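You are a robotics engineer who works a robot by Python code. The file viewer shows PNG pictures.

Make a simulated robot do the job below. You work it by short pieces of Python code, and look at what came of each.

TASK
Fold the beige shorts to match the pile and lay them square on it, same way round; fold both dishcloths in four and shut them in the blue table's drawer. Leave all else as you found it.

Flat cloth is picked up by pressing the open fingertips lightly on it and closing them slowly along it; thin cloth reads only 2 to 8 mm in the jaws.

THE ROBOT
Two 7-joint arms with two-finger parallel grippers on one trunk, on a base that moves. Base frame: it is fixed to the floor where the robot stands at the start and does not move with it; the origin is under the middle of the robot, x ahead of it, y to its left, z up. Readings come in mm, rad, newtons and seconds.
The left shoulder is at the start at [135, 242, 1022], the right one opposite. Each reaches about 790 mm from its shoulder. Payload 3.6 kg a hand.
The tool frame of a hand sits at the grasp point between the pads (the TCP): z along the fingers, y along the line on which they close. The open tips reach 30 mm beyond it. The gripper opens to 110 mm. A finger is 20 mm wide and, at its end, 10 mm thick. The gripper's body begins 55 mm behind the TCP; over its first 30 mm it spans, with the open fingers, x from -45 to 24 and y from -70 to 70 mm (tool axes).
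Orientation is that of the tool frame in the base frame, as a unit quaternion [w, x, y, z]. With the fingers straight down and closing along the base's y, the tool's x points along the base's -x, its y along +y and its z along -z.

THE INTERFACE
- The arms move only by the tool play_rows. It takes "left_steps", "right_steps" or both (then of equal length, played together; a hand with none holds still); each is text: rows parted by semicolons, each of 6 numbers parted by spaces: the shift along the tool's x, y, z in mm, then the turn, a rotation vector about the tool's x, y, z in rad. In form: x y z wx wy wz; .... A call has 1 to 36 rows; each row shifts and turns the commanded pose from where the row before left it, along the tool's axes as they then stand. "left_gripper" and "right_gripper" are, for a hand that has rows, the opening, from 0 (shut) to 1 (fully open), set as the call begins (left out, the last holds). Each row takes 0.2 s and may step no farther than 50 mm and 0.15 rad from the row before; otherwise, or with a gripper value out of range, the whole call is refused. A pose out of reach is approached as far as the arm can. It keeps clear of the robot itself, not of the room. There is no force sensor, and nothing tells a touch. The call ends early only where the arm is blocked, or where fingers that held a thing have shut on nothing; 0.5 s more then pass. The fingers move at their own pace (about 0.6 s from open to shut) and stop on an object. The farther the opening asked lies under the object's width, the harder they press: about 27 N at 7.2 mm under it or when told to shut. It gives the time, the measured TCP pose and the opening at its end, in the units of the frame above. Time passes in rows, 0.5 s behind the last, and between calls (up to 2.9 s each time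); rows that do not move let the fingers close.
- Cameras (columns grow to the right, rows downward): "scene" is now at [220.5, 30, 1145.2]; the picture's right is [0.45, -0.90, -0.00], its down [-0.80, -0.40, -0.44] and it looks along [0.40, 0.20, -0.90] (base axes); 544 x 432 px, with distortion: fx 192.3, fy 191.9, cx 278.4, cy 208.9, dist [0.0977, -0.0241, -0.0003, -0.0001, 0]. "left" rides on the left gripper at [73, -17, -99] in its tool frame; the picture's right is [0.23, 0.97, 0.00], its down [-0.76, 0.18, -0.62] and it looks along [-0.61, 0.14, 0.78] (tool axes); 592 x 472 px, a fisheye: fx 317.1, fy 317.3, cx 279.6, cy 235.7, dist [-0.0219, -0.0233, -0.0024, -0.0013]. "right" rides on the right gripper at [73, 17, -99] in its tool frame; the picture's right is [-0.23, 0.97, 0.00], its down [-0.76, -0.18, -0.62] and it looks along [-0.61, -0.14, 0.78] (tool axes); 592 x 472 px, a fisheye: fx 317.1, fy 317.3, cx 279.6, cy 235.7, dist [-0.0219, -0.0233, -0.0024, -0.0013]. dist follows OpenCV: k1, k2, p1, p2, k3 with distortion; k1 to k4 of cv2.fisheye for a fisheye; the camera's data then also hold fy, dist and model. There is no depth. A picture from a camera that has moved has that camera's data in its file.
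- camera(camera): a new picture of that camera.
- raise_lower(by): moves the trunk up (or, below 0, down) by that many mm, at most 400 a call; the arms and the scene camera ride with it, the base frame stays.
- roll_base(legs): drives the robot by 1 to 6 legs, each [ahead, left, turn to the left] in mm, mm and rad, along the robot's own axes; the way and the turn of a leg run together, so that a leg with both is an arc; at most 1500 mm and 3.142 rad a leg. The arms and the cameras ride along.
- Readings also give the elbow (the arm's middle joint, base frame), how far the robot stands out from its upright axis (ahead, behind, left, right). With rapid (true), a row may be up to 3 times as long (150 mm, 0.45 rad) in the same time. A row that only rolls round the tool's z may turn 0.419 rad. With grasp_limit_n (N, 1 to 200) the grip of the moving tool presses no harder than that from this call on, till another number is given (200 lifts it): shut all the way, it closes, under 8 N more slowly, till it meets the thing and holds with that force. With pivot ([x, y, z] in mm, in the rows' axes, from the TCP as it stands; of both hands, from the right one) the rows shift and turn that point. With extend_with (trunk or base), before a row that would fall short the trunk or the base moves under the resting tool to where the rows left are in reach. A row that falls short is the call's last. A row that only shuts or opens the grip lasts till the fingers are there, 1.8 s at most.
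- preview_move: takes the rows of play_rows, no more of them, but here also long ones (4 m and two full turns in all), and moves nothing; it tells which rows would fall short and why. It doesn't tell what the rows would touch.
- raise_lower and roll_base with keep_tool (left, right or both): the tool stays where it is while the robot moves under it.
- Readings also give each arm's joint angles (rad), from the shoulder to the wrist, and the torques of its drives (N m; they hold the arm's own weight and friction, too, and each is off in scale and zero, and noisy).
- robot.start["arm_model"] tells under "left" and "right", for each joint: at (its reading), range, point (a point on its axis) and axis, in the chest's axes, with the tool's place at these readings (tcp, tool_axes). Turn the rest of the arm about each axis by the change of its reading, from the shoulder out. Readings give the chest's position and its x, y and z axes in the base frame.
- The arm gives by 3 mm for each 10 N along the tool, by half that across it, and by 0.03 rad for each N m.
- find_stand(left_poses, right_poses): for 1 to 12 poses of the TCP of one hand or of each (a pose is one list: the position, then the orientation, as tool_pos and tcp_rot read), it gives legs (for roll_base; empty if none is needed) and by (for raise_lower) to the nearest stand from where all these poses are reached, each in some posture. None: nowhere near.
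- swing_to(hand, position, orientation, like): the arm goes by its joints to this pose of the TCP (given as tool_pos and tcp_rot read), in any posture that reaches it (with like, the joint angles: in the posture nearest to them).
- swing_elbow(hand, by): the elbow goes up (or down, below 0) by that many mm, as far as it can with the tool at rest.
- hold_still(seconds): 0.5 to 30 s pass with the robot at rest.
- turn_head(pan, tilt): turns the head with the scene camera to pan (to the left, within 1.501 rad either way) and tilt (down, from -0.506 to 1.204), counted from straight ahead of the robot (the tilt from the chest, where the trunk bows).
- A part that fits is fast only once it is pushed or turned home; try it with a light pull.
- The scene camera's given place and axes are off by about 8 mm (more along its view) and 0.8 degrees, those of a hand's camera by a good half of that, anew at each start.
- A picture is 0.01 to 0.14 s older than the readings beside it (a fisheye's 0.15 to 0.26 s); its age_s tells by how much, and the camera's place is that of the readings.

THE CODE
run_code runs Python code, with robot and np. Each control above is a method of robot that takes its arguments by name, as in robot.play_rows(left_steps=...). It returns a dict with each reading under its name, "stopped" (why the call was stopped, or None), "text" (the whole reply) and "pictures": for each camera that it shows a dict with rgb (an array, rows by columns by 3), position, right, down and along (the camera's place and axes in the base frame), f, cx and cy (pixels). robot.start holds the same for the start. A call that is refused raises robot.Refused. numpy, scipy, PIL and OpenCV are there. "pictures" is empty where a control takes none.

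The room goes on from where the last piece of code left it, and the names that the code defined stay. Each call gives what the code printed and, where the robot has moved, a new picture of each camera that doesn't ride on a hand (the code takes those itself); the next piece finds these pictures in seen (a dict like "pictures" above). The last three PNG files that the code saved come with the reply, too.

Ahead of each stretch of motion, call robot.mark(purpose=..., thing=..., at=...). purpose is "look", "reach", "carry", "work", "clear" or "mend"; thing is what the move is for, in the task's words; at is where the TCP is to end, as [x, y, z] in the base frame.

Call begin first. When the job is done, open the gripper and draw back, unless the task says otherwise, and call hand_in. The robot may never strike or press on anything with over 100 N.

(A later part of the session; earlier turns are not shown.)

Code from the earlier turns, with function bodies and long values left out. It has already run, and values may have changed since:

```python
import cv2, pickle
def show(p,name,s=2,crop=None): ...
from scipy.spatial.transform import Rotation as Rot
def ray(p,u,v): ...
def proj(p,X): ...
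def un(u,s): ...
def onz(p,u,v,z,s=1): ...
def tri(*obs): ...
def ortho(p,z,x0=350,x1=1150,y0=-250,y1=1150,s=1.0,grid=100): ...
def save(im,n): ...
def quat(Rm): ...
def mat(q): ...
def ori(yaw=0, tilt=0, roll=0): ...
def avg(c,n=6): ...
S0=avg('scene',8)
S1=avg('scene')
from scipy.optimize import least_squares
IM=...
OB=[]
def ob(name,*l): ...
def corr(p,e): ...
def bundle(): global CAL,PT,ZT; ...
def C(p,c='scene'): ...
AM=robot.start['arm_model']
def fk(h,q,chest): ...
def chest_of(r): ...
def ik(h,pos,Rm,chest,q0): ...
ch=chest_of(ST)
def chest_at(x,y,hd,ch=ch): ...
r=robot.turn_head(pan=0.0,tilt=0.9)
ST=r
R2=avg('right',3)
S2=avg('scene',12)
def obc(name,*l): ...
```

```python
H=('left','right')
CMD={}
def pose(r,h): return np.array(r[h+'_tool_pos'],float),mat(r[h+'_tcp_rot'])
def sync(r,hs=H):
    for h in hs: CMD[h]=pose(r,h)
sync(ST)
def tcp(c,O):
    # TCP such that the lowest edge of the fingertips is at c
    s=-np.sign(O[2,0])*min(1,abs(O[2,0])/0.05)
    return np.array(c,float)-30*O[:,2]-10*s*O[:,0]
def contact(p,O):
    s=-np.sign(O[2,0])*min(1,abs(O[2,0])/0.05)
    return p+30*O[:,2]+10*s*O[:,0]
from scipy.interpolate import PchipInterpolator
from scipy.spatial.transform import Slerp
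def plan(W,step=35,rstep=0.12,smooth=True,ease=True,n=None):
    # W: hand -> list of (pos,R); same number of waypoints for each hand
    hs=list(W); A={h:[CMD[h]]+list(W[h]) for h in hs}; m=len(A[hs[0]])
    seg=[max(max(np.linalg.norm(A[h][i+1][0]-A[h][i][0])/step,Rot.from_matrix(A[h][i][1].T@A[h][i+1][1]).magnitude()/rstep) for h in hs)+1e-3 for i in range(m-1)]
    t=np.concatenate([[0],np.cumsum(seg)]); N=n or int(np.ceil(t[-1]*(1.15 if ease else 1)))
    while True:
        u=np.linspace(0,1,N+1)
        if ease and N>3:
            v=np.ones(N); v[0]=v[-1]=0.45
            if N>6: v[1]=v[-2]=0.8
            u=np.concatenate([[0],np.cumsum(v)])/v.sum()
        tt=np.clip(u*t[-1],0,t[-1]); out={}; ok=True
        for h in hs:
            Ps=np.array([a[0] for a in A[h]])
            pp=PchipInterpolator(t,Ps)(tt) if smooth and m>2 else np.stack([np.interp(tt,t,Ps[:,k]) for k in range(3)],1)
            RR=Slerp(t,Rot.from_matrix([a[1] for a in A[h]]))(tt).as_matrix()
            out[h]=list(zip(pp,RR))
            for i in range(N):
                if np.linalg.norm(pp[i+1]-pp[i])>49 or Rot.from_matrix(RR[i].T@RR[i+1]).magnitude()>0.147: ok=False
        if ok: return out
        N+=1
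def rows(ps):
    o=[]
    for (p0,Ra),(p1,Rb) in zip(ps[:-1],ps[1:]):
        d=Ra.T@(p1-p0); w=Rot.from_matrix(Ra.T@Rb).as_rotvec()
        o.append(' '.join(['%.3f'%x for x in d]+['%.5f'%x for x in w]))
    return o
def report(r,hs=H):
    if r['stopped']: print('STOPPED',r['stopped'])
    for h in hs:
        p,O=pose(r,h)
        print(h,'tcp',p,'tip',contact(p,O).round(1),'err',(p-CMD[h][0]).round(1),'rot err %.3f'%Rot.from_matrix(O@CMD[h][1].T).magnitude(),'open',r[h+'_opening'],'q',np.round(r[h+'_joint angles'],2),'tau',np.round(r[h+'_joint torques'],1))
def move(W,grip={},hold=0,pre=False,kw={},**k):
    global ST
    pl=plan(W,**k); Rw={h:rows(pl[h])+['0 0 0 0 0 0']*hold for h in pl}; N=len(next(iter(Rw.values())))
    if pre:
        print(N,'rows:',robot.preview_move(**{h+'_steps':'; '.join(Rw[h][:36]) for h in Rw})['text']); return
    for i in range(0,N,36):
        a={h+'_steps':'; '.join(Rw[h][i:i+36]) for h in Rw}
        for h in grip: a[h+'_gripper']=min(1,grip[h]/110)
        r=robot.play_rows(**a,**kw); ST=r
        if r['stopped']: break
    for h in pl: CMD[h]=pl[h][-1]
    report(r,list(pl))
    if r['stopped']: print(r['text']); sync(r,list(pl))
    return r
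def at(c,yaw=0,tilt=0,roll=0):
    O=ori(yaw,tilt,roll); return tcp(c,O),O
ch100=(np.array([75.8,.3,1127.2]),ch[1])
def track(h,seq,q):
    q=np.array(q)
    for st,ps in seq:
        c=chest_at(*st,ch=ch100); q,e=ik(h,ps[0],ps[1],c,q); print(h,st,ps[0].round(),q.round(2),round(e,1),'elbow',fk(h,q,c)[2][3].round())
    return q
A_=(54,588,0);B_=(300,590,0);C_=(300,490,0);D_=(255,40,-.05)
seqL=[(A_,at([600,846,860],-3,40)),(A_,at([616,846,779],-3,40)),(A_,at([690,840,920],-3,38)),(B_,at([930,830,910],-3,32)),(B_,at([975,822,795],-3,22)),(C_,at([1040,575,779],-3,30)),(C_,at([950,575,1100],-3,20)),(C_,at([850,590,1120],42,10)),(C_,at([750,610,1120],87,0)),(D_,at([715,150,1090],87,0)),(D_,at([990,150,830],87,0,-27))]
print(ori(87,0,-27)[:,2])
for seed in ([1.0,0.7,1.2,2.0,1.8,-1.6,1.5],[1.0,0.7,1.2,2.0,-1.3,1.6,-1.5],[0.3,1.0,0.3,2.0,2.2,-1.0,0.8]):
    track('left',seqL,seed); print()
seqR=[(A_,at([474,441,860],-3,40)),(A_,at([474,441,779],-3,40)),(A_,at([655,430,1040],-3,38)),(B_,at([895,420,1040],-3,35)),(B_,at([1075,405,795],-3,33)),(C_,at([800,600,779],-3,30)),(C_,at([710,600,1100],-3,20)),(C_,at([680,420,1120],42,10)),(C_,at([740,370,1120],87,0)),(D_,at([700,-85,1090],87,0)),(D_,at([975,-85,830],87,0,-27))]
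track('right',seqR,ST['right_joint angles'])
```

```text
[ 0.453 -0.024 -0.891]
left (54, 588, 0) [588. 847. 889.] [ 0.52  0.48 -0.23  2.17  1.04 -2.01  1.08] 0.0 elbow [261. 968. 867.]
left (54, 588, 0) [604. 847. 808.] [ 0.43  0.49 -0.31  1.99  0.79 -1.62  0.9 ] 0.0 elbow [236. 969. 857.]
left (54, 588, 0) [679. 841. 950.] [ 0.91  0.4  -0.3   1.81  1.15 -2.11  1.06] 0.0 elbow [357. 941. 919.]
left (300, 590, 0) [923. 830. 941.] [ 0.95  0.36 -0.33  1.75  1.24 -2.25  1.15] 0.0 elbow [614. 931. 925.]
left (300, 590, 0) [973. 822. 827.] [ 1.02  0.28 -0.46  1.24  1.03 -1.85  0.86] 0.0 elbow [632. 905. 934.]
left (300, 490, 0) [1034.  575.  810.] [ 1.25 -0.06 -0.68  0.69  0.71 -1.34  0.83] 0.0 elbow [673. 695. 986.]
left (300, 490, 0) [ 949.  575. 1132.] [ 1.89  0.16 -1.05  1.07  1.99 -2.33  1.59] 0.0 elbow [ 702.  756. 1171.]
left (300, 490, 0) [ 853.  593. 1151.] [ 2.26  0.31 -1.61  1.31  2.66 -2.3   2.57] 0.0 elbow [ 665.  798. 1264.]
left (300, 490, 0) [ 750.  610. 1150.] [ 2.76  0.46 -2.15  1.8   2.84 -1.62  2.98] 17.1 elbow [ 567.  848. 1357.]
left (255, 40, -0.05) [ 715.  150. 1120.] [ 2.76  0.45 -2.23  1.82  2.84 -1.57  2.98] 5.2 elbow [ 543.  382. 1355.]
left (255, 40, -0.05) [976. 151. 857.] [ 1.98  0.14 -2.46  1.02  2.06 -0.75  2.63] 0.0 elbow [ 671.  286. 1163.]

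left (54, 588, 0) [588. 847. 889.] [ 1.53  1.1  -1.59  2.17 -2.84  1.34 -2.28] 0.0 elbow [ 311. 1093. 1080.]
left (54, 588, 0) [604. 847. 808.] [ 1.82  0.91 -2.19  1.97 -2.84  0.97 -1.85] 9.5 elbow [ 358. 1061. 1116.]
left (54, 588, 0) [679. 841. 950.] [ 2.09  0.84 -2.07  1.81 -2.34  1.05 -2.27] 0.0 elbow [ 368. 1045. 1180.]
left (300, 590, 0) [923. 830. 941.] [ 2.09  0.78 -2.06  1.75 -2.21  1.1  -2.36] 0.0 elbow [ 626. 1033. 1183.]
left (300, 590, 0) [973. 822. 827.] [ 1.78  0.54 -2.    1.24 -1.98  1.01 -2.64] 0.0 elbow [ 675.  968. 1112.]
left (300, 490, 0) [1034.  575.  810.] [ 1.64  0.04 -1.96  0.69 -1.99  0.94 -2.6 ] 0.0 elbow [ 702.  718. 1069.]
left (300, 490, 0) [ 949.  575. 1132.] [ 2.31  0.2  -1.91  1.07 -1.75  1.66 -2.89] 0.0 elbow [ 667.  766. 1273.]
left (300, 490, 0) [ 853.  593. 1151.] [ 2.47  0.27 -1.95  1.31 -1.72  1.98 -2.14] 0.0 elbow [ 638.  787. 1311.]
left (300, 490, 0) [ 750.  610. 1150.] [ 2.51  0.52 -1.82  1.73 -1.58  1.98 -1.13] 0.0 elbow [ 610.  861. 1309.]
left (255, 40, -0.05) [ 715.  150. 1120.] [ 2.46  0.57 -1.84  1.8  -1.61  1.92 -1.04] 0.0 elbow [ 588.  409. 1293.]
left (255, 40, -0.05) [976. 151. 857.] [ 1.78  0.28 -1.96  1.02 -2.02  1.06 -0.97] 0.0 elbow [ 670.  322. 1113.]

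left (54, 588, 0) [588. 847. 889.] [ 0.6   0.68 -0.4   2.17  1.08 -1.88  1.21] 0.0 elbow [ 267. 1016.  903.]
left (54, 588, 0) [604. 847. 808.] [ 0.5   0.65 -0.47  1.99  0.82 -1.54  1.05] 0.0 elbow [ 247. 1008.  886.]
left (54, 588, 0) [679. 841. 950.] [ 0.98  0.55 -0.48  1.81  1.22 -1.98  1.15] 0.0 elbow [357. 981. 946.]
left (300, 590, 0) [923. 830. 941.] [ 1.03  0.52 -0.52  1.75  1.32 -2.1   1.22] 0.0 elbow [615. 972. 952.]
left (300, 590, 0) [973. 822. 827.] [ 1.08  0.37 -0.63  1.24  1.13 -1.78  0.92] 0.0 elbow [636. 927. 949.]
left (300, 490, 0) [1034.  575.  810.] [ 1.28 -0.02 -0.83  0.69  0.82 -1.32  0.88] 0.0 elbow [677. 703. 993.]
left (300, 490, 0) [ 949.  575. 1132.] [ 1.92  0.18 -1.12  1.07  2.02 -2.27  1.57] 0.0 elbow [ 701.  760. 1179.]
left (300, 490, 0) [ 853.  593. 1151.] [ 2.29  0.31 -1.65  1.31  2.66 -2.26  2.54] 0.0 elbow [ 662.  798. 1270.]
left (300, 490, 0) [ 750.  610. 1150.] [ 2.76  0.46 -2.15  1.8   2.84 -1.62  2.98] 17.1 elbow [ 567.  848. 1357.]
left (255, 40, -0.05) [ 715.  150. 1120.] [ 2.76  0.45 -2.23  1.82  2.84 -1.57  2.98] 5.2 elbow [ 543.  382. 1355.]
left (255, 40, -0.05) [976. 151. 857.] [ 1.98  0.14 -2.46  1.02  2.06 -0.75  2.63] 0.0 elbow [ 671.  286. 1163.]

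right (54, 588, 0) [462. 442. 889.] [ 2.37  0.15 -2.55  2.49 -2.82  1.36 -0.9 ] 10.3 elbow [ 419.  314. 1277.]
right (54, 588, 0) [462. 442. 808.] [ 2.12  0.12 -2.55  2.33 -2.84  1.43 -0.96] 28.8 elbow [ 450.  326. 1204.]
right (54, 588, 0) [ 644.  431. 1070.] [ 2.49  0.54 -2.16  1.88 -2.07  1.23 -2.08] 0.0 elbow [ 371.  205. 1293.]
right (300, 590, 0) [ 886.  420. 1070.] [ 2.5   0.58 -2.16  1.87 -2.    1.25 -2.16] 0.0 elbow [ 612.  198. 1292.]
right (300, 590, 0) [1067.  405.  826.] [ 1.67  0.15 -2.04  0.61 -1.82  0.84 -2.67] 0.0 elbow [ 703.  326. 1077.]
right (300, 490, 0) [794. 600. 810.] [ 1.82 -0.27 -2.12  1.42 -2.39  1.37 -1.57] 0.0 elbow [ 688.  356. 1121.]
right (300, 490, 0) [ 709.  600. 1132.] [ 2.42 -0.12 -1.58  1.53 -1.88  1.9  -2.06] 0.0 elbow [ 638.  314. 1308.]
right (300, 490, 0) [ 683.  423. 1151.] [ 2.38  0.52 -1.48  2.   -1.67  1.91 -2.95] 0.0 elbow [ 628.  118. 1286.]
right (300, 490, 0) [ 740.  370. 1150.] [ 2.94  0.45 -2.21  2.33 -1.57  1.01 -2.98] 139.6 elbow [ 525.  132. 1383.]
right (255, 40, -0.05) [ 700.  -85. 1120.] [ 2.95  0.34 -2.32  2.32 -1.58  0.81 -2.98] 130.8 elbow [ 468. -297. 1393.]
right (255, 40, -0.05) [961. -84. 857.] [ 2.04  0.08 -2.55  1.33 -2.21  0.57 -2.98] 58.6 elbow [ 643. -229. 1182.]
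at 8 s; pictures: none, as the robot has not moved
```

```python
def ik2(h,pos,Rm,chest,q0,w=6):
    lo,hi=np.array(AM[h]['range']).T; q0=np.clip(q0,lo+.03,hi-.03); mid=(lo+hi)/2; hw=(hi-lo)/2
    def f(q):
        p,Rq,_=fk(h,q,chest); return np.concatenate([p-pos,200*Rot.from_matrix(Rq@Rm.T).as_rotvec(),1.0*(q-q0),w*((q-mid)/hw)**5])
    s=least_squares(f,q0,bounds=(lo+.02,hi-.02),max_nfev=60); return s.x,np.linalg.norm(s.fun[:6])
def track(h,seq,q,chs=None):
    q=np.array(q)
    for st,ps in seq:
        c=chest_at(*st,ch=chs or ch100); q,e=ik2(h,ps[0],ps[1],c,q); print(h,st,ps[0].round(),q.round(2),round(e,1),'elbow',fk(h,q,c)[2][3].round())
    return q
rng=np.random.default_rng(0)
for h,seq in (('left',seqL),('right',seqR)):
    lo,hi=np.array(AM[h]['range']).T; sol=[]
    for i in range(25):
        q,e=ik2(h,*seq[1][1],chest_at(*A_,ch=ch100),rng.uniform(lo,hi))
        q,e=ik2(h,*seq[1][1],chest_at(*A_,ch=ch100),q)
        if e<1.5 and all(np.abs(q-s).max()>0.8 for s in sol): sol.append(q)
    for s in sol: print(h,s.round(2),fk(h,s,chest_at(*A_,ch=ch100))[2][3].round())
print(); track('right',seqR,[0.5,0.5,-0.3,2.1,1,-2,1])
print(); track('left',seqL,[0.5,0.5,-0.3,2.1,-2.8,2,-2.5])
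```

```text
left [-1.08  2.42  0.56  1.99  0.6  -0.87  2.2 ] [ 389. 1024. 1169.]
left [ 0.38  0.32 -0.16  1.99  0.74 -1.69  0.74] [228. 922. 835.]
left [ 0.89  0.94 -1.04  1.99  0.84 -1.33  1.38] [ 288. 1066.  974.]
left [ 0.39 -0.14  0.18  1.99  2.6   1.77  2.33] [231. 792. 824.]
right [ 0.07  0.17 -0.53  2.39  0.32 -1.94  1.15] [131. 307. 813.]
right [ 0.84  0.71 -1.35  2.39  2.49  2.11 -2.42] [303. 163. 922.]
right [-0.08 -0.15 -0.35  2.39  2.19  1.76  2.77] [ 88. 402. 821.]

right (54, 588, 0) [462. 442. 889.] [ 0.21 -0.08 -0.47  2.49  0.5  -2.42  1.17] 10.2 elbow [176. 384. 814.]
right (54, 588, 0) [462. 442. 808.] [ 0.09  0.2  -0.55  2.39  0.34 -1.96  1.2 ] 0.2 elbow [137. 297. 814.]
right (54, 588, 0) [ 644.  431. 1070.] [ 1.09 -0.38  0.01  1.88  0.81 -2.84  1.16] 3.7 elbow [390. 461. 963.]
right (300, 590, 0) [ 886.  420. 1070.] [ 1.1  -0.38  0.05  1.88  0.79 -2.84  1.12] 13.8 elbow [638. 462. 964.]
right (300, 590, 0) [1067.  405.  826.] [ 1.31  0.07 -0.65  0.61  0.73 -1.24  0.74] 0.1 elbow [ 683.  343. 1002.]
right (300, 490, 0) [794. 600. 810.] [ 1.23 -0.14 -1.47  1.42  1.15 -2.    2.18] 0.1 elbow [656. 319. 968.]
right (300, 490, 0) [ 709.  600. 1132.] [ 2.38 -0.12 -1.53  1.53  2.46 -1.96  2.35] 0.2 elbow [ 645.  314. 1298.]
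right (300, 490, 0) [ 683.  423. 1151.] [ 2.35  0.52 -1.45  2.    2.7  -1.94  1.44] 0.2 elbow [ 631.  118. 1282.]
right (300, 490, 0) [ 740.  370. 1150.] [ 2.43  0.55 -1.69  1.78  2.84 -2.06  0.4 ] 2.9 elbow [ 620.  109. 1291.]
right (255, 40, -0.05) [ 700.  -85. 1120.] [ 2.32  0.5  -1.64  1.77  2.76 -2.04  0.39] 0.3 elbow [ 577. -344. 1269.]
right (255, 40, -0.05) [961. -84. 857.] [ 1.59  0.17 -1.57  0.93  1.45 -1.32 -0.32] 0.0 elbow [ 642. -246. 1067.]

left (54, 588, 0) [588. 847. 889.] [ 1.78  1.07 -1.89  2.17 -2.8   1.24 -2.14] 0.5 elbow [ 320. 1090. 1114.]
left (54, 588, 0) [604. 847. 808.] [ 1.78  0.93 -2.14  1.97 -2.84  0.98 -1.89] 9.5 elbow [ 354. 1064. 1109.]
left (54, 588, 0) [679. 841. 950.] [ 2.04  0.86 -1.99  1.81 -2.37  1.1  -2.31] 0.1 elbow [ 367. 1048. 1169.]
left (300, 590, 0) [923. 830. 941.] [ 2.03  0.8  -1.99  1.75 -2.25  1.15 -2.4 ] 0.0 elbow [ 625. 1036. 1171.]
left (300, 590, 0) [973. 822. 827.] [ 1.78  0.54 -2.    1.24 -1.99  1.02 -2.64] 0.2 elbow [ 675.  969. 1111.]
left (300, 490, 0) [1034.  575.  810.] [ 1.63  0.05 -1.94  0.69 -2.01  0.94 -2.6 ] 0.3 elbow [ 702.  719. 1068.]
left (300, 490, 0) [ 949.  575. 1132.] [ 2.31  0.2  -1.9   1.07 -1.76  1.67 -2.88] 0.4 elbow [ 667.  767. 1272.]
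left (300, 490, 0) [ 853.  593. 1151.] [ 2.39  0.29 -1.83  1.31 -1.87  2.08 -2.16] 0.1 elbow [ 649.  793. 1295.]
left (300, 490, 0) [ 750.  610. 1150.] [ 2.39  0.54 -1.65  1.73 -1.75  2.13 -1.14] 0.0 elbow [ 627.  866. 1283.]
left (255, 40, -0.05) [ 715.  150. 1120.] [ 2.33  0.59 -1.67  1.8  -1.77  2.07 -1.06] 0.0 elbow [ 604.  413. 1266.]
left (255, 40, -0.05) [976. 151. 857.] [ 1.73  0.3  -1.86  1.02 -2.12  1.12 -1.  ] 0.0 elbow [ 669.  326. 1101.]
at 8 s; pictures: none, as the robot has not moved
```

```python
for t in (10,15,20,25,30):
    print(t)
    track('right',[(A_,at([474,441,860],-3,t)),(A_,at([474,441,779],-3,t))],ST['right_joint angles'])
    track('left',[(A_,at([616,846,860],-3,t)),(A_,at([616,846,779],-3,t))],[2,0.7,-1.8,2,-2.3,1.2,-2.3])
for t in (20,25,30):
    move({'right':[at([474,441,860],-3,t),at([474,441,779],-3,t)]},pre=True)
track('right',[(B_,at([1075,405,795],-3,33)),(B_,at([900,450,900],-90,0)),(C_,at([800,600,779],177,-30)),(C_,at([710,600,1100],177,-20)),(C_,at([680,420,1120],222,-10)),(C_,at([740,370,1120],267,0)),(D_,at([700,-85,1090],267,0)),(D_,at([975,-85,830],267,0,27))],[1.67,0.15,-2.04,0.61,-1.82,0.84,-2.67])
```

```text
10
right (54, 588, 0) [479. 441. 891.] [ 1.96  0.69 -1.93  2.23 -2.25  1.54 -1.97] 0.1 elbow [ 403.  168. 1159.]
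right (54, 588, 0) [479. 441. 810.] [ 1.79  0.64 -2.04  2.15 -2.42  1.42 -1.87] 0.2 elbow [ 413.  179. 1113.]
left (54, 588, 0) [621. 846. 891.] [ 1.98  0.8  -2.    1.69 -1.98  1.37 -2.69] 0.2 elbow [ 382. 1034. 1158.]
left (54, 588, 0) [621. 846. 810.] [ 1.8   0.76 -2.01  1.61 -2.05  1.21 -2.61] 0.1 elbow [ 392. 1025. 1115.]
15
right (54, 588, 0) [476. 441. 892.] [ 1.99  0.68 -1.98  2.3  -2.35  1.53 -1.86] 0.2 elbow [ 404.  170. 1166.]
right (54, 588, 0) [476. 441. 811.] [ 1.82  0.63 -2.1   2.21 -2.54  1.41 -1.75] 0.3 elbow [ 416.  183. 1120.]
left (54, 588, 0) [618. 846. 892.] [ 1.97  0.85 -1.99  1.78 -2.08  1.31 -2.59] 0.1 elbow [ 372. 1045. 1155.]
left (54, 588, 0) [618. 846. 811.] [ 1.79  0.81 -2.    1.7  -2.17  1.16 -2.5 ] 0.1 elbow [ 383. 1036. 1113.]
20
right (54, 588, 0) [473. 441. 892.] [ 2.03  0.66 -2.05  2.36 -2.46  1.52 -1.75] 0.3 elbow [ 405.  175. 1175.]
right (54, 588, 0) [473. 441. 811.] [ 1.86  0.59 -2.18  2.26 -2.67  1.42 -1.62] 0.4 elbow [ 420.  191. 1128.]
left (54, 588, 0) [615. 846. 892.] [ 1.96  0.89 -1.99  1.86 -2.19  1.26 -2.49] 0.1 elbow [ 363. 1055. 1152.]
left (54, 588, 0) [615. 846. 811.] [ 1.77  0.85 -2.    1.77 -2.3   1.11 -2.38] 0.1 elbow [ 374. 1045. 1110.]
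25
right (54, 588, 0) [470. 441. 891.] [ 2.07  0.62 -2.12  2.41 -2.58  1.52 -1.63] 0.5 elbow [ 409.  184. 1186.]
right (54, 588, 0) [470. 441. 810.] [ 1.9   0.54 -2.26  2.3  -2.8   1.44 -1.48] 0.6 elbow [ 427.  204. 1138.]
left (54, 588, 0) [612. 846. 891.] [ 1.95  0.93 -1.99  1.93 -2.31  1.22 -2.39] 0.1 elbow [ 354. 1063. 1147.]
left (54, 588, 0) [612. 846. 810.] [ 1.76  0.88 -2.    1.84 -2.45  1.08 -2.26] 0.1 elbow [ 366. 1053. 1106.]
30
right (54, 588, 0) [468. 441. 891.] [ 2.12  0.57 -2.21  2.46 -2.7   1.54 -1.49] 0.8 elbow [ 414.  198. 1198.]
right (54, 588, 0) [468. 441. 810.] [ 2.11  0.27 -2.55  2.33 -2.84  1.28 -1.04] 3.0 elbow [ 444.  277. 1199.]
left (54, 588, 0) [610. 846. 891.] [ 1.93  0.97 -1.99  2.   -2.44  1.19 -2.28] 0.1 elbow [ 346. 1070. 1142.]
left (54, 588, 0) [610. 846. 810.] [ 1.73  0.91 -2.    1.9  -2.61  1.06 -2.15] 0.3 elbow [ 358. 1060. 1100.]
8 rows: every row is in reach
8 rows: every row is in reach
8 rows: every row is in reach
right (300, 590, 0) [1067.  405.  826.] [ 1.64  0.17 -1.93  0.61 -1.94  0.88 -2.68] 0.4 elbow [ 702.  322. 1071.]
right (300, 590, 0) [900. 450. 930.] [ 1.9   0.4  -1.8   1.28 -1.94  1.73 -1.24] 0.0 elbow [ 691.  253. 1154.]
right (300, 490, 0) [794. 600. 810.] [ 1.74 -0.23 -2.03  1.42 -2.52  1.48  1.49] 0.2 elbow [ 691.  344. 1099.]
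right (300, 490, 0) [ 709.  600. 1132.] [ 2.4  -0.12 -1.55  1.53 -1.92  1.93  1.08] 0.1 elbow [ 642.  314. 1302.]
right (300, 490, 0) [ 683.  423. 1151.] [ 2.33  0.51 -1.42  2.   -1.73  1.97  0.18] 0.0 elbow [ 635.  119. 1277.]
right (300, 490, 0) [ 740.  370. 1150.] [ 2.39  0.55 -1.64  1.77 -1.74  2.12 -1.01] 0.0 elbow [ 625.  110. 1284.]
right (255, 40, -0.05) [ 700.  -85. 1120.] [ 2.32  0.5  -1.65  1.77 -1.75  2.04 -0.99] 0.0 elbow [ 577. -344. 1270.]
right (255, 40, -0.05) [961. -84. 857.] [ 1.73  0.15 -1.87  0.93 -2.13  1.15 -0.95] 0.0 elbow [ 647. -242. 1100.]
at 8 s; pictures: scene
```

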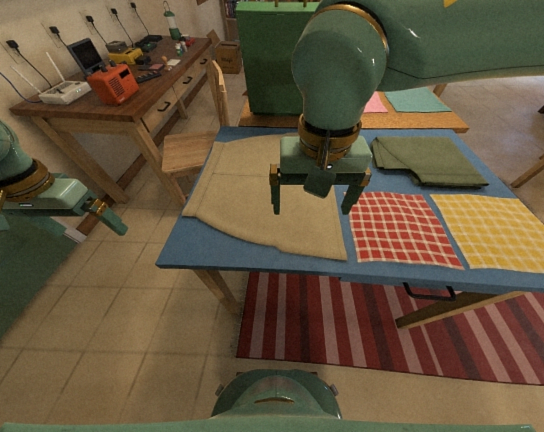

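```python
p,O=at([612,846,900],-3,22)
robot.mark(purpose='reach',thing='beige shorts',at=list(p))
try:
    r=robot.swing_to(hand='left',position=list(map(float,p)),orientation=list(map(float,quat(O))),like=[1.96,0.89,-1.99,1.86,-2.19,1.26,-2.49])
    ST=r; CMD['left']=(p,O); report(r); print(r['time_s'])
except robot.Refused as e: print('refused',e)
```

```text
left tcp [609.8 846.1 931.6] tip [611.6 845.9 900. ] err [-0.2 -0.   0. ] rot err 0.005 open 110.0 q [ 2.04  0.92 -1.95  1.92 -2.19  1.34 -2.5 ] tau [14.6 -0.8  7.8 -0.1 -0.3 -0.2 -0. ]
right tcp [ 459.1  526.  1023. ] tip [459.1 525.9 993. ] err [0. 0. 0.] rot err 0.002 open 110.0 q [ 2.16  0.44 -1.68  2.01 -1.79  1.79 -2.16] tau [12.4  0.2  6.3 -2.3  0.2 -0.1 -0.1]
14.2
at 14 s; pictures: scene
```

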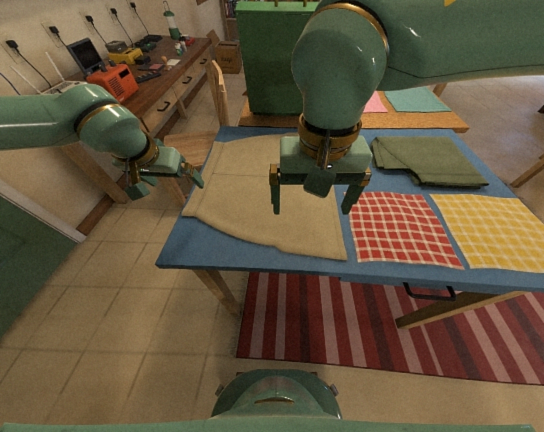

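```python
L3=avg('left',3)
robot.mark(purpose='reach',thing='beige shorts',at=list(at([474,441,815],-3,22)[0]))
r=move({'left':[at([616,846,820],-3,22)],'right':[at([474,441,820],-3,22)]},grip={'left':45,'right':45},step=40)
L4=avg('left',3); R4=avg('right',3); S4=avg('scene',8)
def markpts(p,pts,name,s=2):
    im=cv2.resize(p['rgb'],None,fx=s,fy=s,interpolation=cv2.INTER_CUBIC)
    for u,v in proj(p,pts): cv2.drawMarker(im,(int((u+.5)*s),int((v+.5)*s)),(0,255,255),cv2.MARKER_CROSS,12,1)
    save(im,name)
def fingers(c,yaw,w):
    d=np.array([-np.sin(np.radians(yaw)),np.cos(np.radians(yaw)),0]); c=np.array(c,float)
    return [c+d*k for k in (-w/2-10,-w/2,0,w/2,w/2+10)]
markpts(C(L4,'left'),fingers([616,846,788],-3,45),'l.png'); markpts(C(R4,'right'),fingers([474,441,786],-3,45),'r.png')
save(ortho(C(S4),786,x0=380,x1=1180,y0=100,y1=980,s=1.3,grid=50),'o.png')
```

```text
left tcp [613.1 845.9 852.2] tip [615.1 845.8 820.6] err [-0.9 -0.2  0.6] rot err 0.003 open 45.2 q [ 1.86  0.89 -1.98  1.86 -2.31  1.19 -2.38] tau [14.2 -0.2  7.5  0.4 -0.3 -0.2 -0. ]
right tcp [471.7 441.  851.9] tip [473.6 441.1 820.3] err [-0.3 -0.1  0.3] rot err 0.008 open 45.2 q [ 1.92  0.65 -2.1   2.34 -2.64  1.51 -1.7 ] tau [10.8 -0.7  6.  -0.9 -0.  -0.2 -0.1]
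at 16 s; pictures: scene, l.png, r.png, o.png
```

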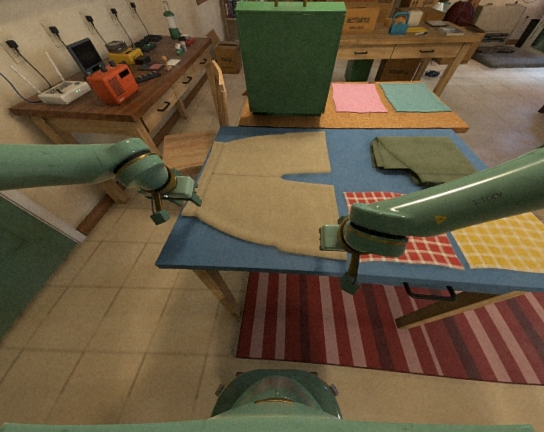

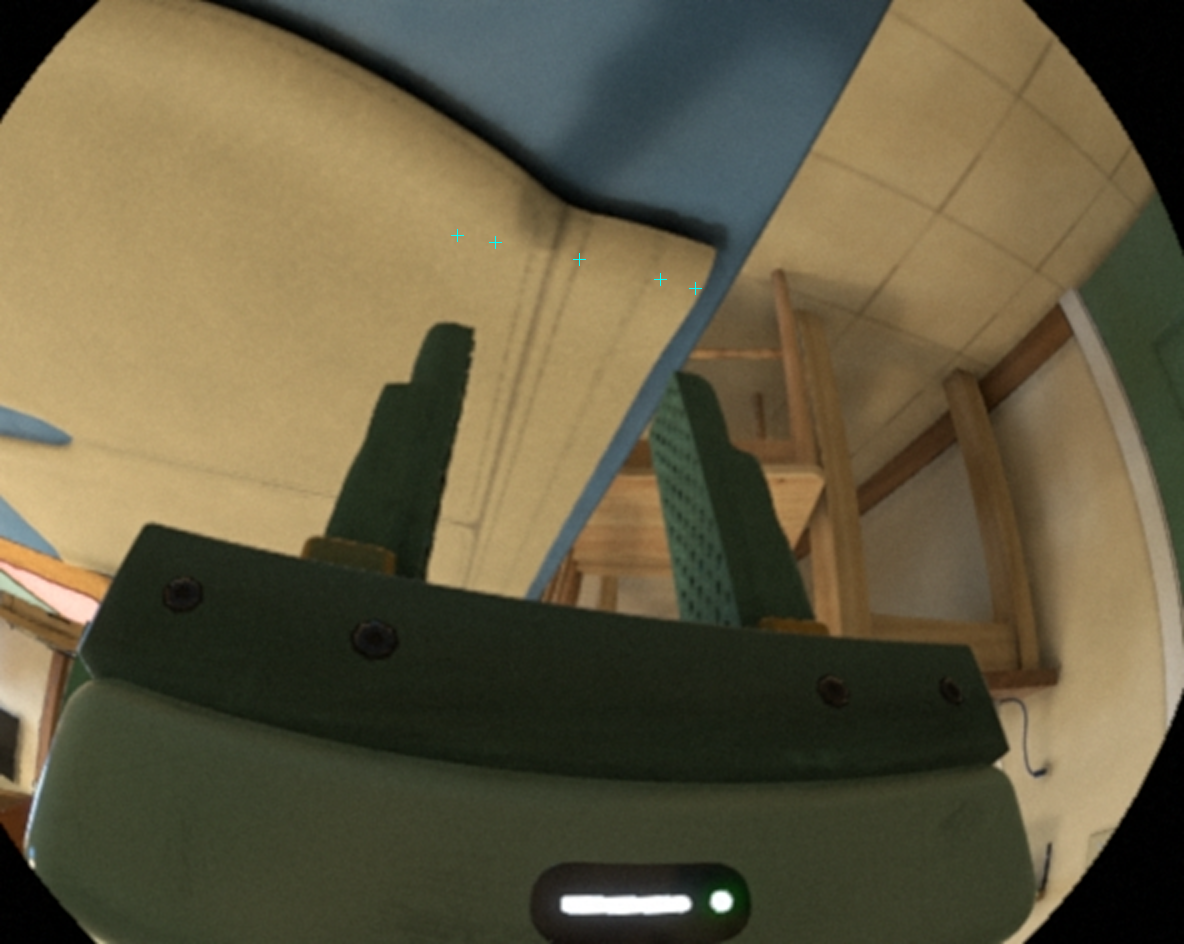

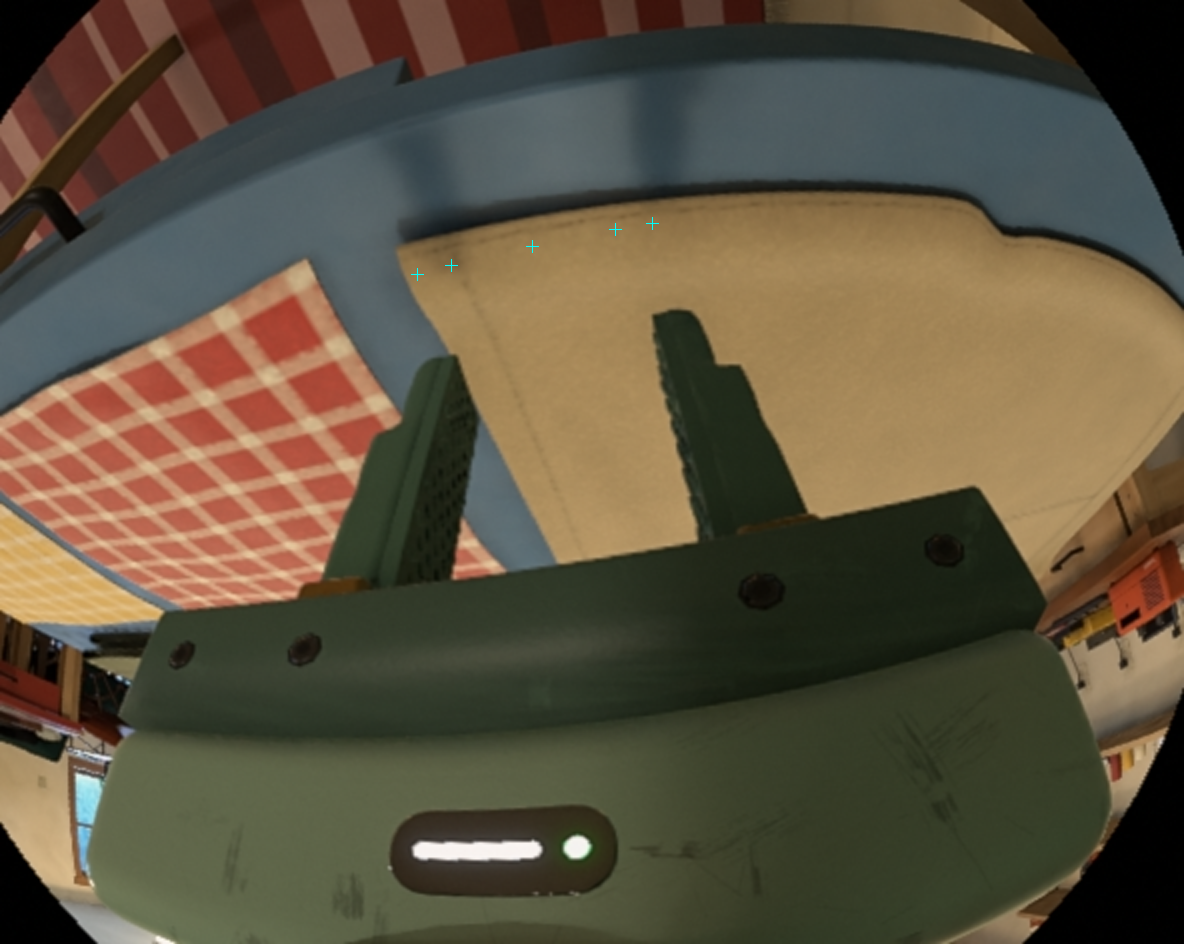

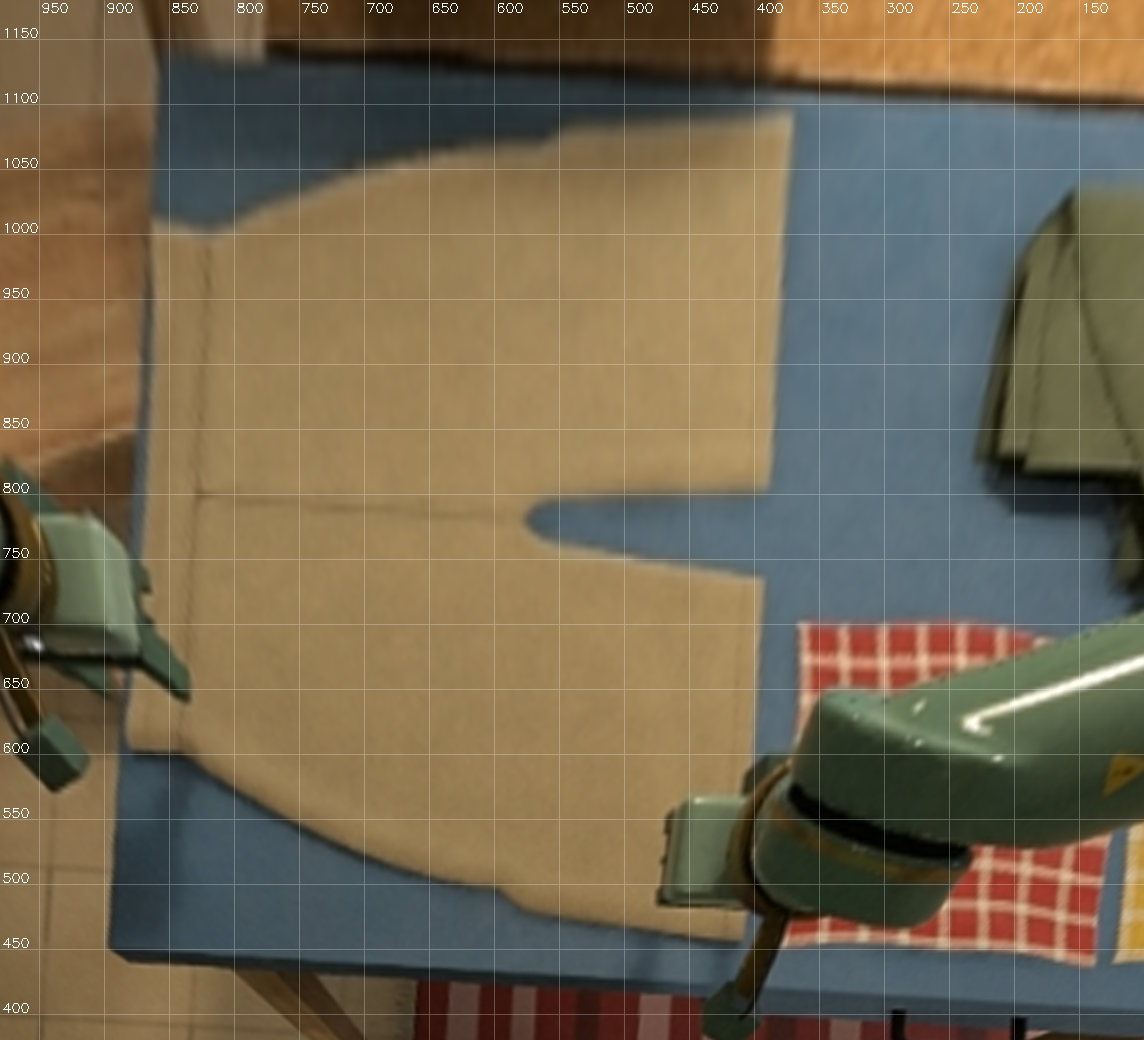

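```python
IM['R4']=(R4,'right',1); IM['L4']=(L4,'left',1)
ob('t_rnl',('R4',308,259,2)); ob('hemn',('R4',397,250,2)); ob('waistn',('L4',717,249,2))
bundle()
for h,im in (('left',L4),('right',R4)):
    p,O=pose(ST,h)
    print(h,[(np.round((proj(C(im,h),p+O@np.array([x,y,30.]))[0]+.5)*2)) for x in(10,-10) for y in (-22.6,22.6)])
show(R4,'a.png',6,(170,140,400,290)); show(L4,'b.png',6,(170,140,400,290))
```

```text
zt 781.8137545290939 +- 2.126524418681503 rms 0.4397514269073818
scene [3.53  0.323 1.452 0.009 0.001 0.002]
left [ 0.531 -0.507 -0.508 -0.001 -0.002 -0.   ]
right [ 0.619  0.607 -2.287  0.003  0.008 -0.006]
f_rug [301.  800.7   3.8]
f_rug2 [  178.5 -1292.3     4. ]
hemn [458.  408.  787.2]
hemni [738.8 394.5 782.1]
p_band [762.5 108.7 809.3]
p_fl [993.3 174.3 810.5]
p_fr [973.  -95.8 811.1]
p_hem1 [806.4 202.4 800.3]
p_hem2 [820.  220.3 796.5]
p_wl [720.7 107.  810.5]
t_rfl [705.6 362.1 782.8]
t_rfr [689.1 113.3 781.5]
t_rnl [454.7 380.6 781.5]
t_rnr [440.4 132.  781.4]
t_tfr [1085.7 -184.9  781.8]
t_tnl [455.2 899.  781.9]
t_tnr [ 391.2 -144.9  781.5]
t_yfl [692.4  91.  781.9]
t_yfr [ 674.5 -160.4  781.9]
t_ynl [443.3 116.7 782.1]
t_ynr [ 419.3 -131.5  781.9]
waistf [982.4 851.4 801.7]
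waistn [606.1 880.6 786.6]
left [array([472., 325.]), array([663., 365.]), array([460., 398.]), array([639., 433.])]
right [array([450., 360.]), array([639., 322.]), array([474., 428.]), array([651., 395.])]
at 16 s; pictures: a.png, b.png
```

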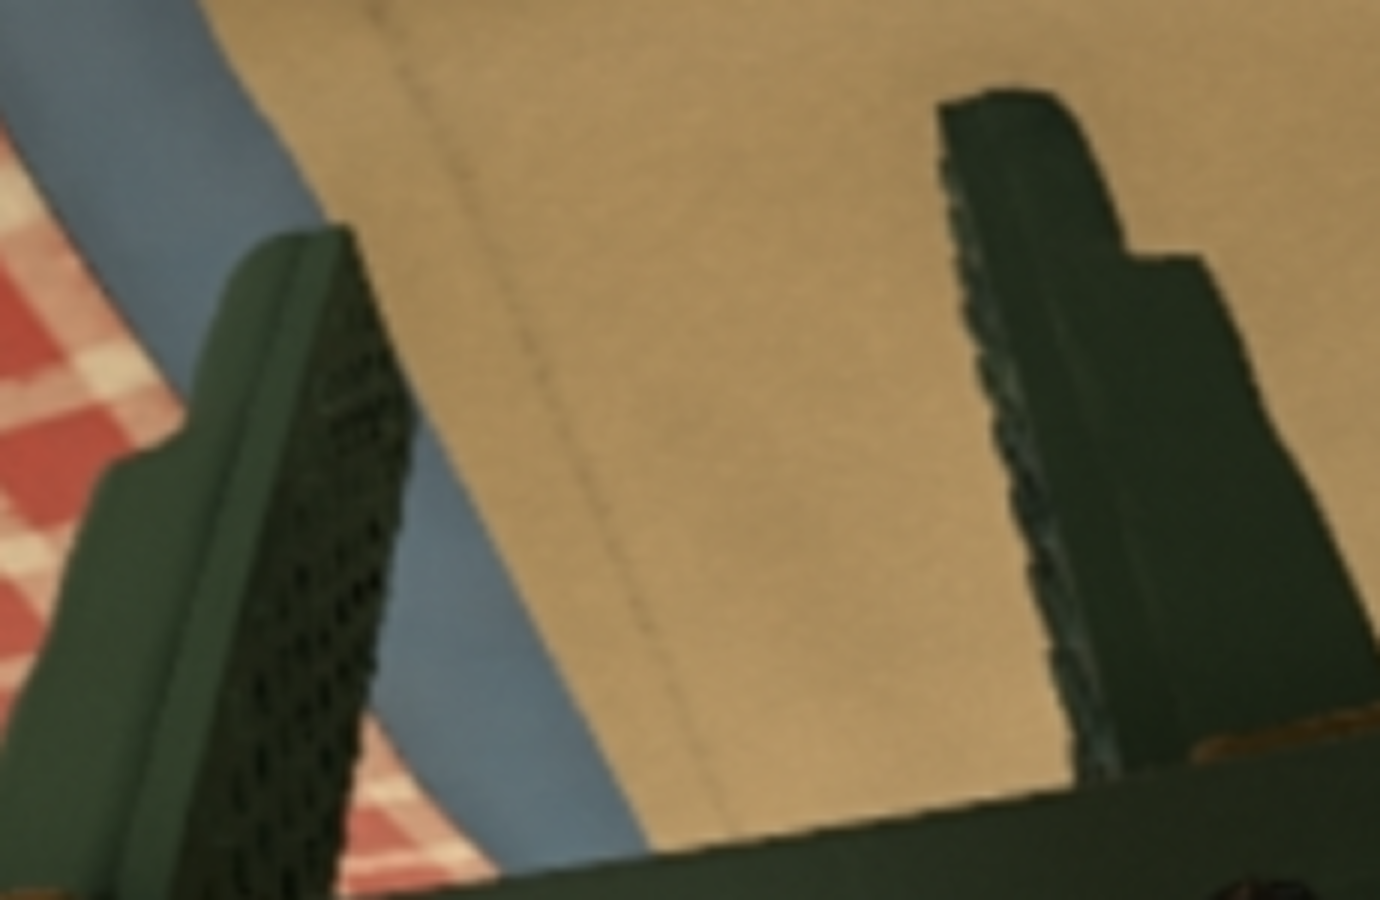

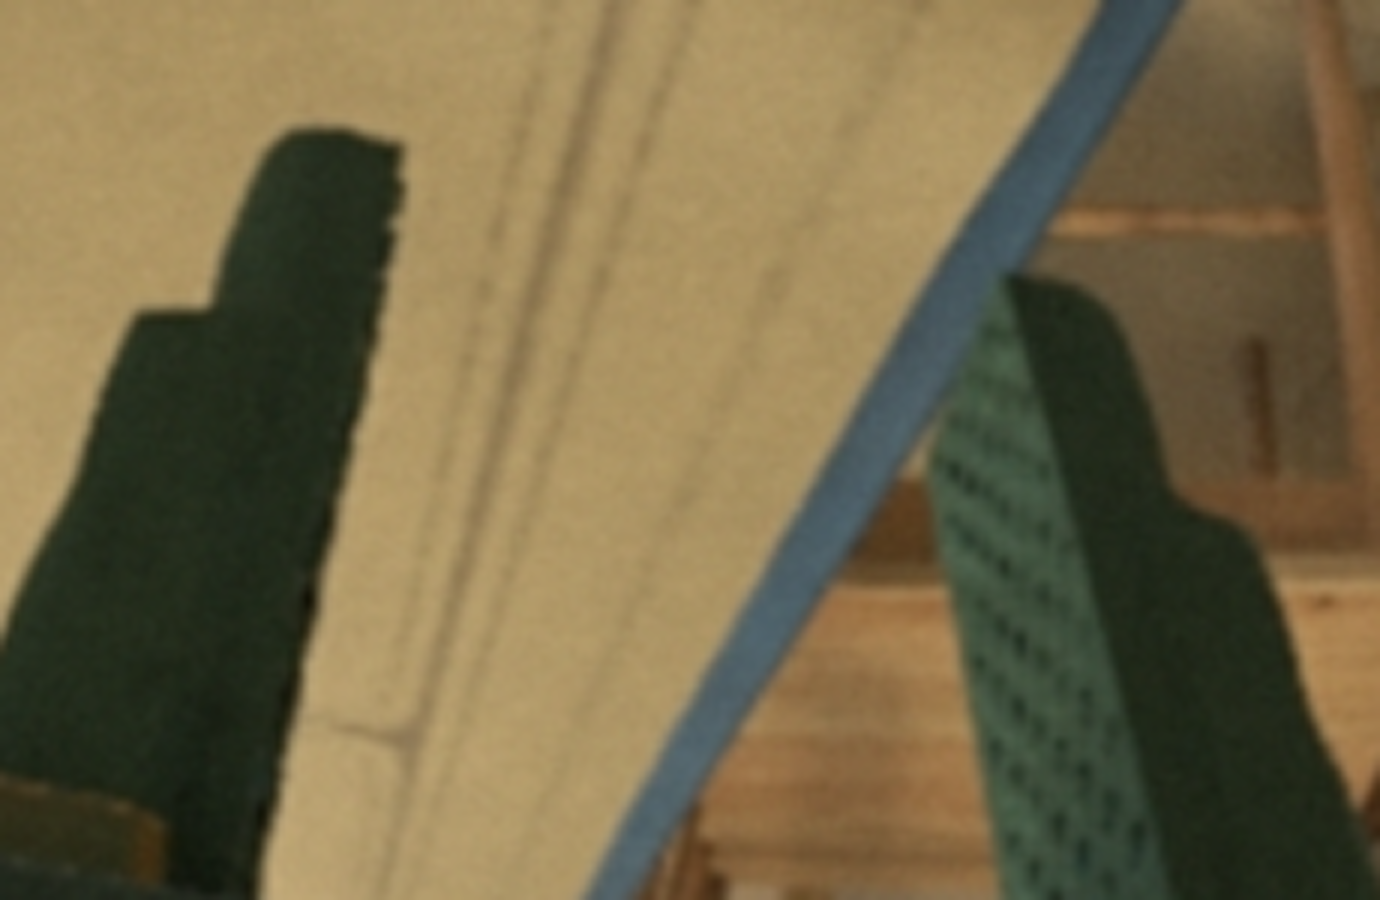

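```python
robot.mark(purpose='reach',thing='beige shorts',at=list(at([474,442,782],-3,22)[0]))
r=move({'left':[at([617,846,787],-3,22)],'right':[at([474,442,787],-3,22)]},step=14)
r=move({'left':[at([617,846,783],-3,22)],'right':[at([474,442,783],-3,22)]},step=14)
show(avg('left',2),'l.png',1.5); show(avg('right',2),'r.png',1.5)
```

```text
left tcp [613.5 846.4 819.1] tip [615.5 846.3 787.5] err [-1.5  0.3  0.5] rot err 0.002 open 45.2 q [ 1.78  0.87 -1.99  1.82 -2.36  1.13 -2.34] tau [14.6  0.6  7.4  0.7 -0.3 -0.2 -0. ]
right tcp [471.5 441.6 819.1] tip [473.4 441.7 787.5] err [-0.5 -0.5  0.5] rot err 0.007 open 45.4 q [ 1.84  0.63 -2.14  2.29 -2.73  1.48 -1.66] tau [10.7 -0.2  5.8 -0.5 -0.2 -0.2 -0. ]
left tcp [614.6 846.  816.2] tip [616.6 845.9 784.6] err [-0.4 -0.1  1.6] rot err 0.003 open 45.1 q [ 1.77  0.86 -1.99  1.81 -2.36  1.12 -2.33] tau [14.2  0.4  6.6  0.6 -0.2 -0.1 -0. ]
right tcp [472.  441.7 816.2] tip [474.  441.6 784.6] err [-0.  -0.4  1.6] rot err 0.003 open 45.4 q [ 1.83  0.62 -2.14  2.29 -2.74  1.48 -1.65] tau [ 9.2 -0.5  5.1 -0.   0.2 -0.2 -0. ]
at 18 s; pictures: scene, l.png, r.png
```

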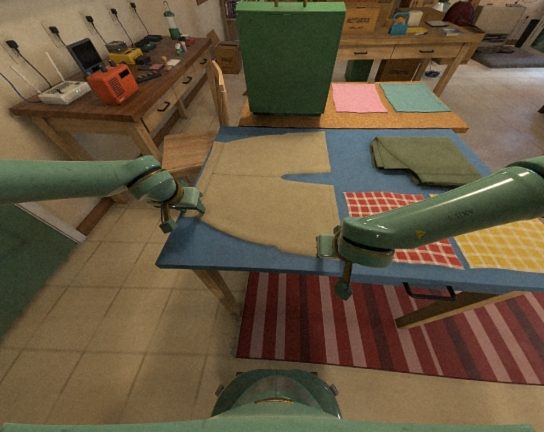

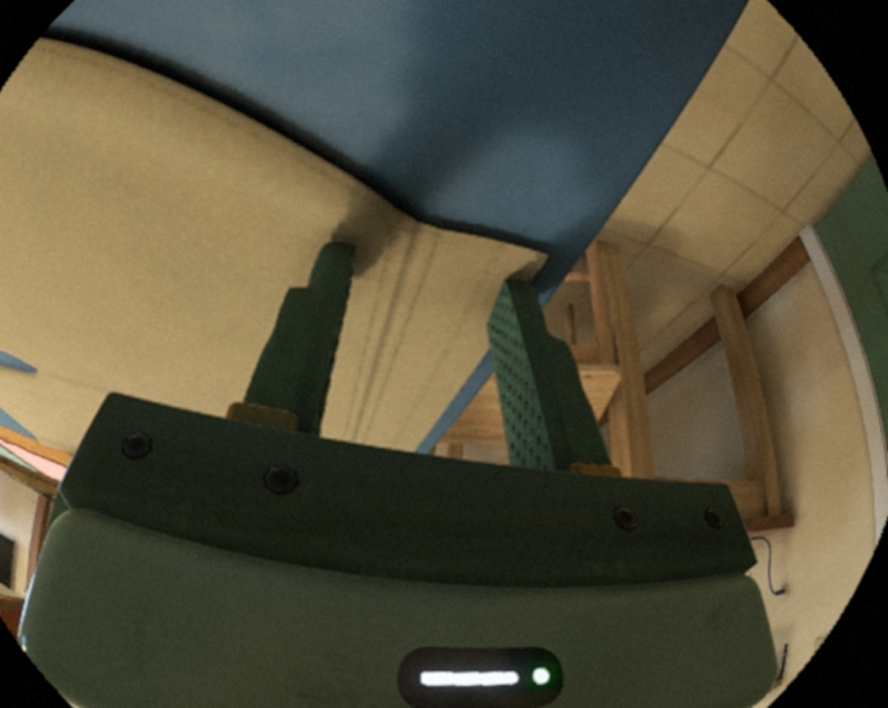

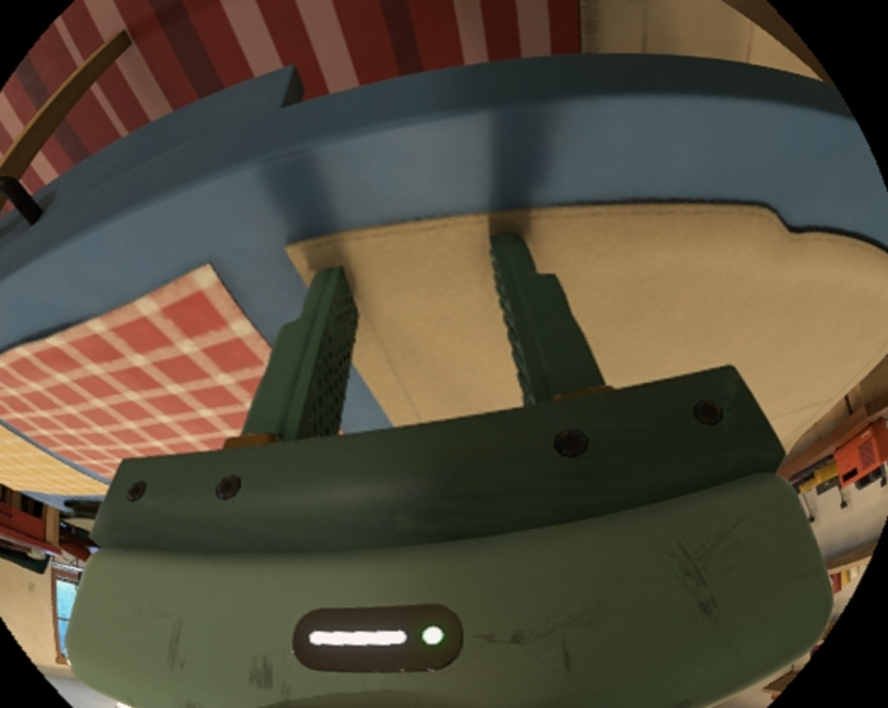

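```python
def grip(g,lim=None,n=1):
    global ST
    a={}
    for h in g: a[h+'_steps']='; '.join(['0 0 0 0 0 0']*n); a[h+'_gripper']=min(1,g[h]/110)
    if lim: a['grasp_limit_n']=lim
    t0=ST['time_s']; r=robot.play_rows(**a); ST=r; report(r,list(g)); print('dt',round(r['time_s']-t0,1)); return r
def hands(s=1.5,n=2):
    global LL,RR_
    LL=avg('left',n); RR_=avg('right',n)
    save(cv2.resize(np.hstack([LL['rgb'][:340],RR_['rgb'][:340]]),None,fx=s,fy=s,interpolation=cv2.INTER_CUBIC),'h.png')
robot.mark(purpose='work',thing='beige shorts',at=list(at([474,442,781.5],-3,22)[0]))
r=move({'left':[at([617,846,781.5],-3,22)],'right':[at([474,442,781.5],-3,22)]},step=14)
r=grip({'left':0,'right':0},lim=7)
hands()
```

```text
left tcp [614.3 845.9 815.9] tip [616.3 845.9 784.3] err [-0.7 -0.2  2.8] rot err 0.004 open 45.1 q [ 1.77  0.86 -1.99  1.81 -2.37  1.12 -2.33] tau [12.4 -0.2  5.4  0.4  0.  -0.  -0. ]
right tcp [471.8 441.7 815.9] tip [473.9 441.5 784.3] err [-0.2 -0.4  2.8] rot err 0.006 open 45.2 q [ 1.83  0.62 -2.14  2.28 -2.74  1.49 -1.65] tau [ 8.6 -0.9  4.  -0.5  0.5 -0.3  0. ]
left tcp [613.9 845.2 816.2] tip [615.9 845.  784.6] err [-1.1 -0.9  3.1] rot err 0.005 open 4.3 q [ 1.77  0.86 -1.99  1.81 -2.36  1.12 -2.34] tau [12.1  1.6  5.3 -0.2 -0.2  0.1 -0.1]
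right tcp [471.6 442.9 816.2] tip [473.6 442.8 784.6] err [-0.4  0.8  3.1] rot err 0.004 open 5.0 q [ 1.83  0.62 -2.14  2.29 -2.74  1.48 -1.65] tau [ 8.5  0.8  3.2  0.1  0.8  0.2 -0.1]
dt 3.4
at 22 s; pictures: scene, h.png
```

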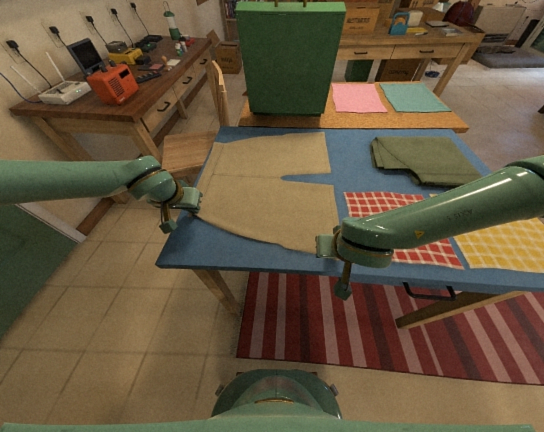

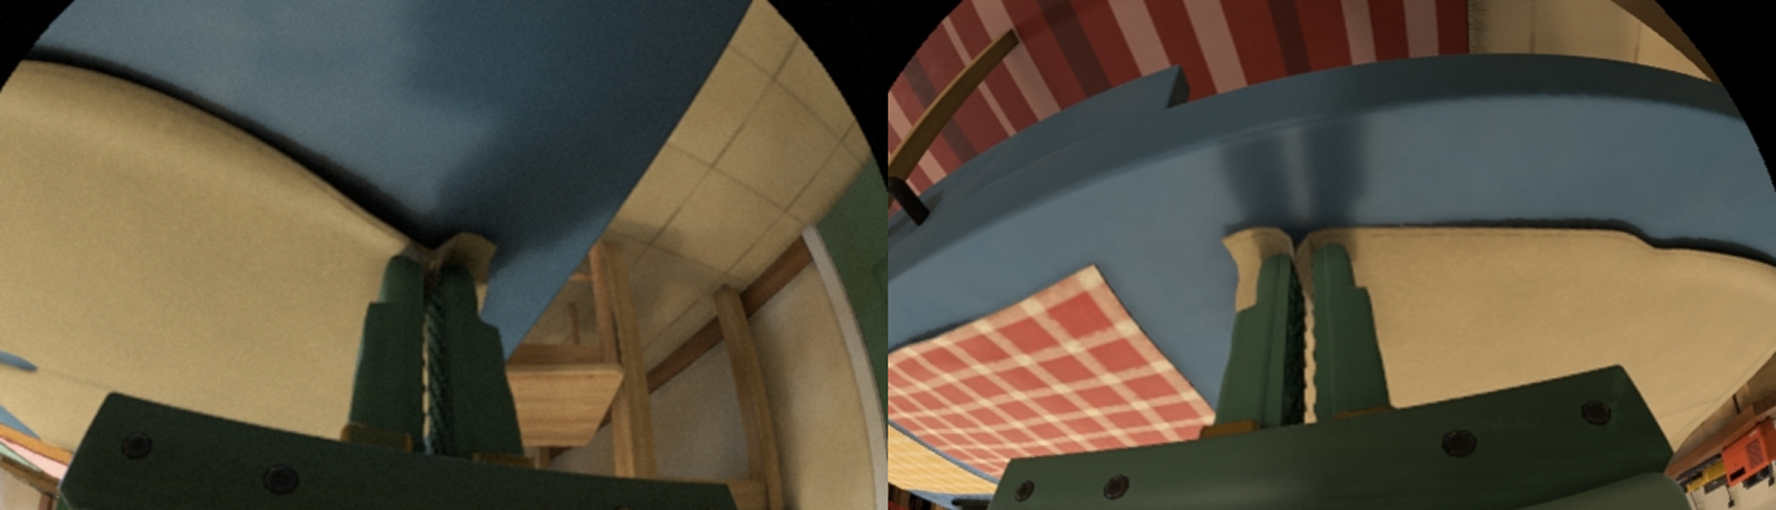

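```python
W={'left':[at([620,841,812],-3,22),at([643,836,865],-3,22),at([676,831,900],-3,22)],
   'right':[at([480,446,825],-3,22),at([545,450,950],-3,23),at([650,442,1038],-3,24)]}
move(W,pre=True,step=30)
robot.mark(purpose='work',thing='beige shorts',at=list(W['right'][-1][0]))
r=move(W,step=30,grip={'left':0,'right':0},kw={'grasp_limit_n':200})
hands(); S5=avg('scene',3); show(S5,'s.png',4,(110,60,430,300))
```

```text
13 rows: every row is in reach
left tcp [673.5 831.  932.5] tip [675.5 830.8 900.9] err [-0.5 -0.1  0.9] rot err 0.004 open 3.4 q [ 1.98  0.76 -1.9   1.63 -2.1   1.31 -2.62] tau [16.1  0.1  7.7 -0.9 -0.4 -0.2 -0. ]
right tcp [ 646.7  441.9 1069.5] tip [ 649.7  441.9 1038. ] err [-0.2 -0.3  0. ] rot err 0.005 open 4.0 q [ 2.26  0.54 -1.86  1.65 -2.    1.58 -2.47] tau [14.9 -0.   7.3 -3.  -0.4 -0.3 -0. ]
at 26 s; pictures: scene, h.png, s.png
```

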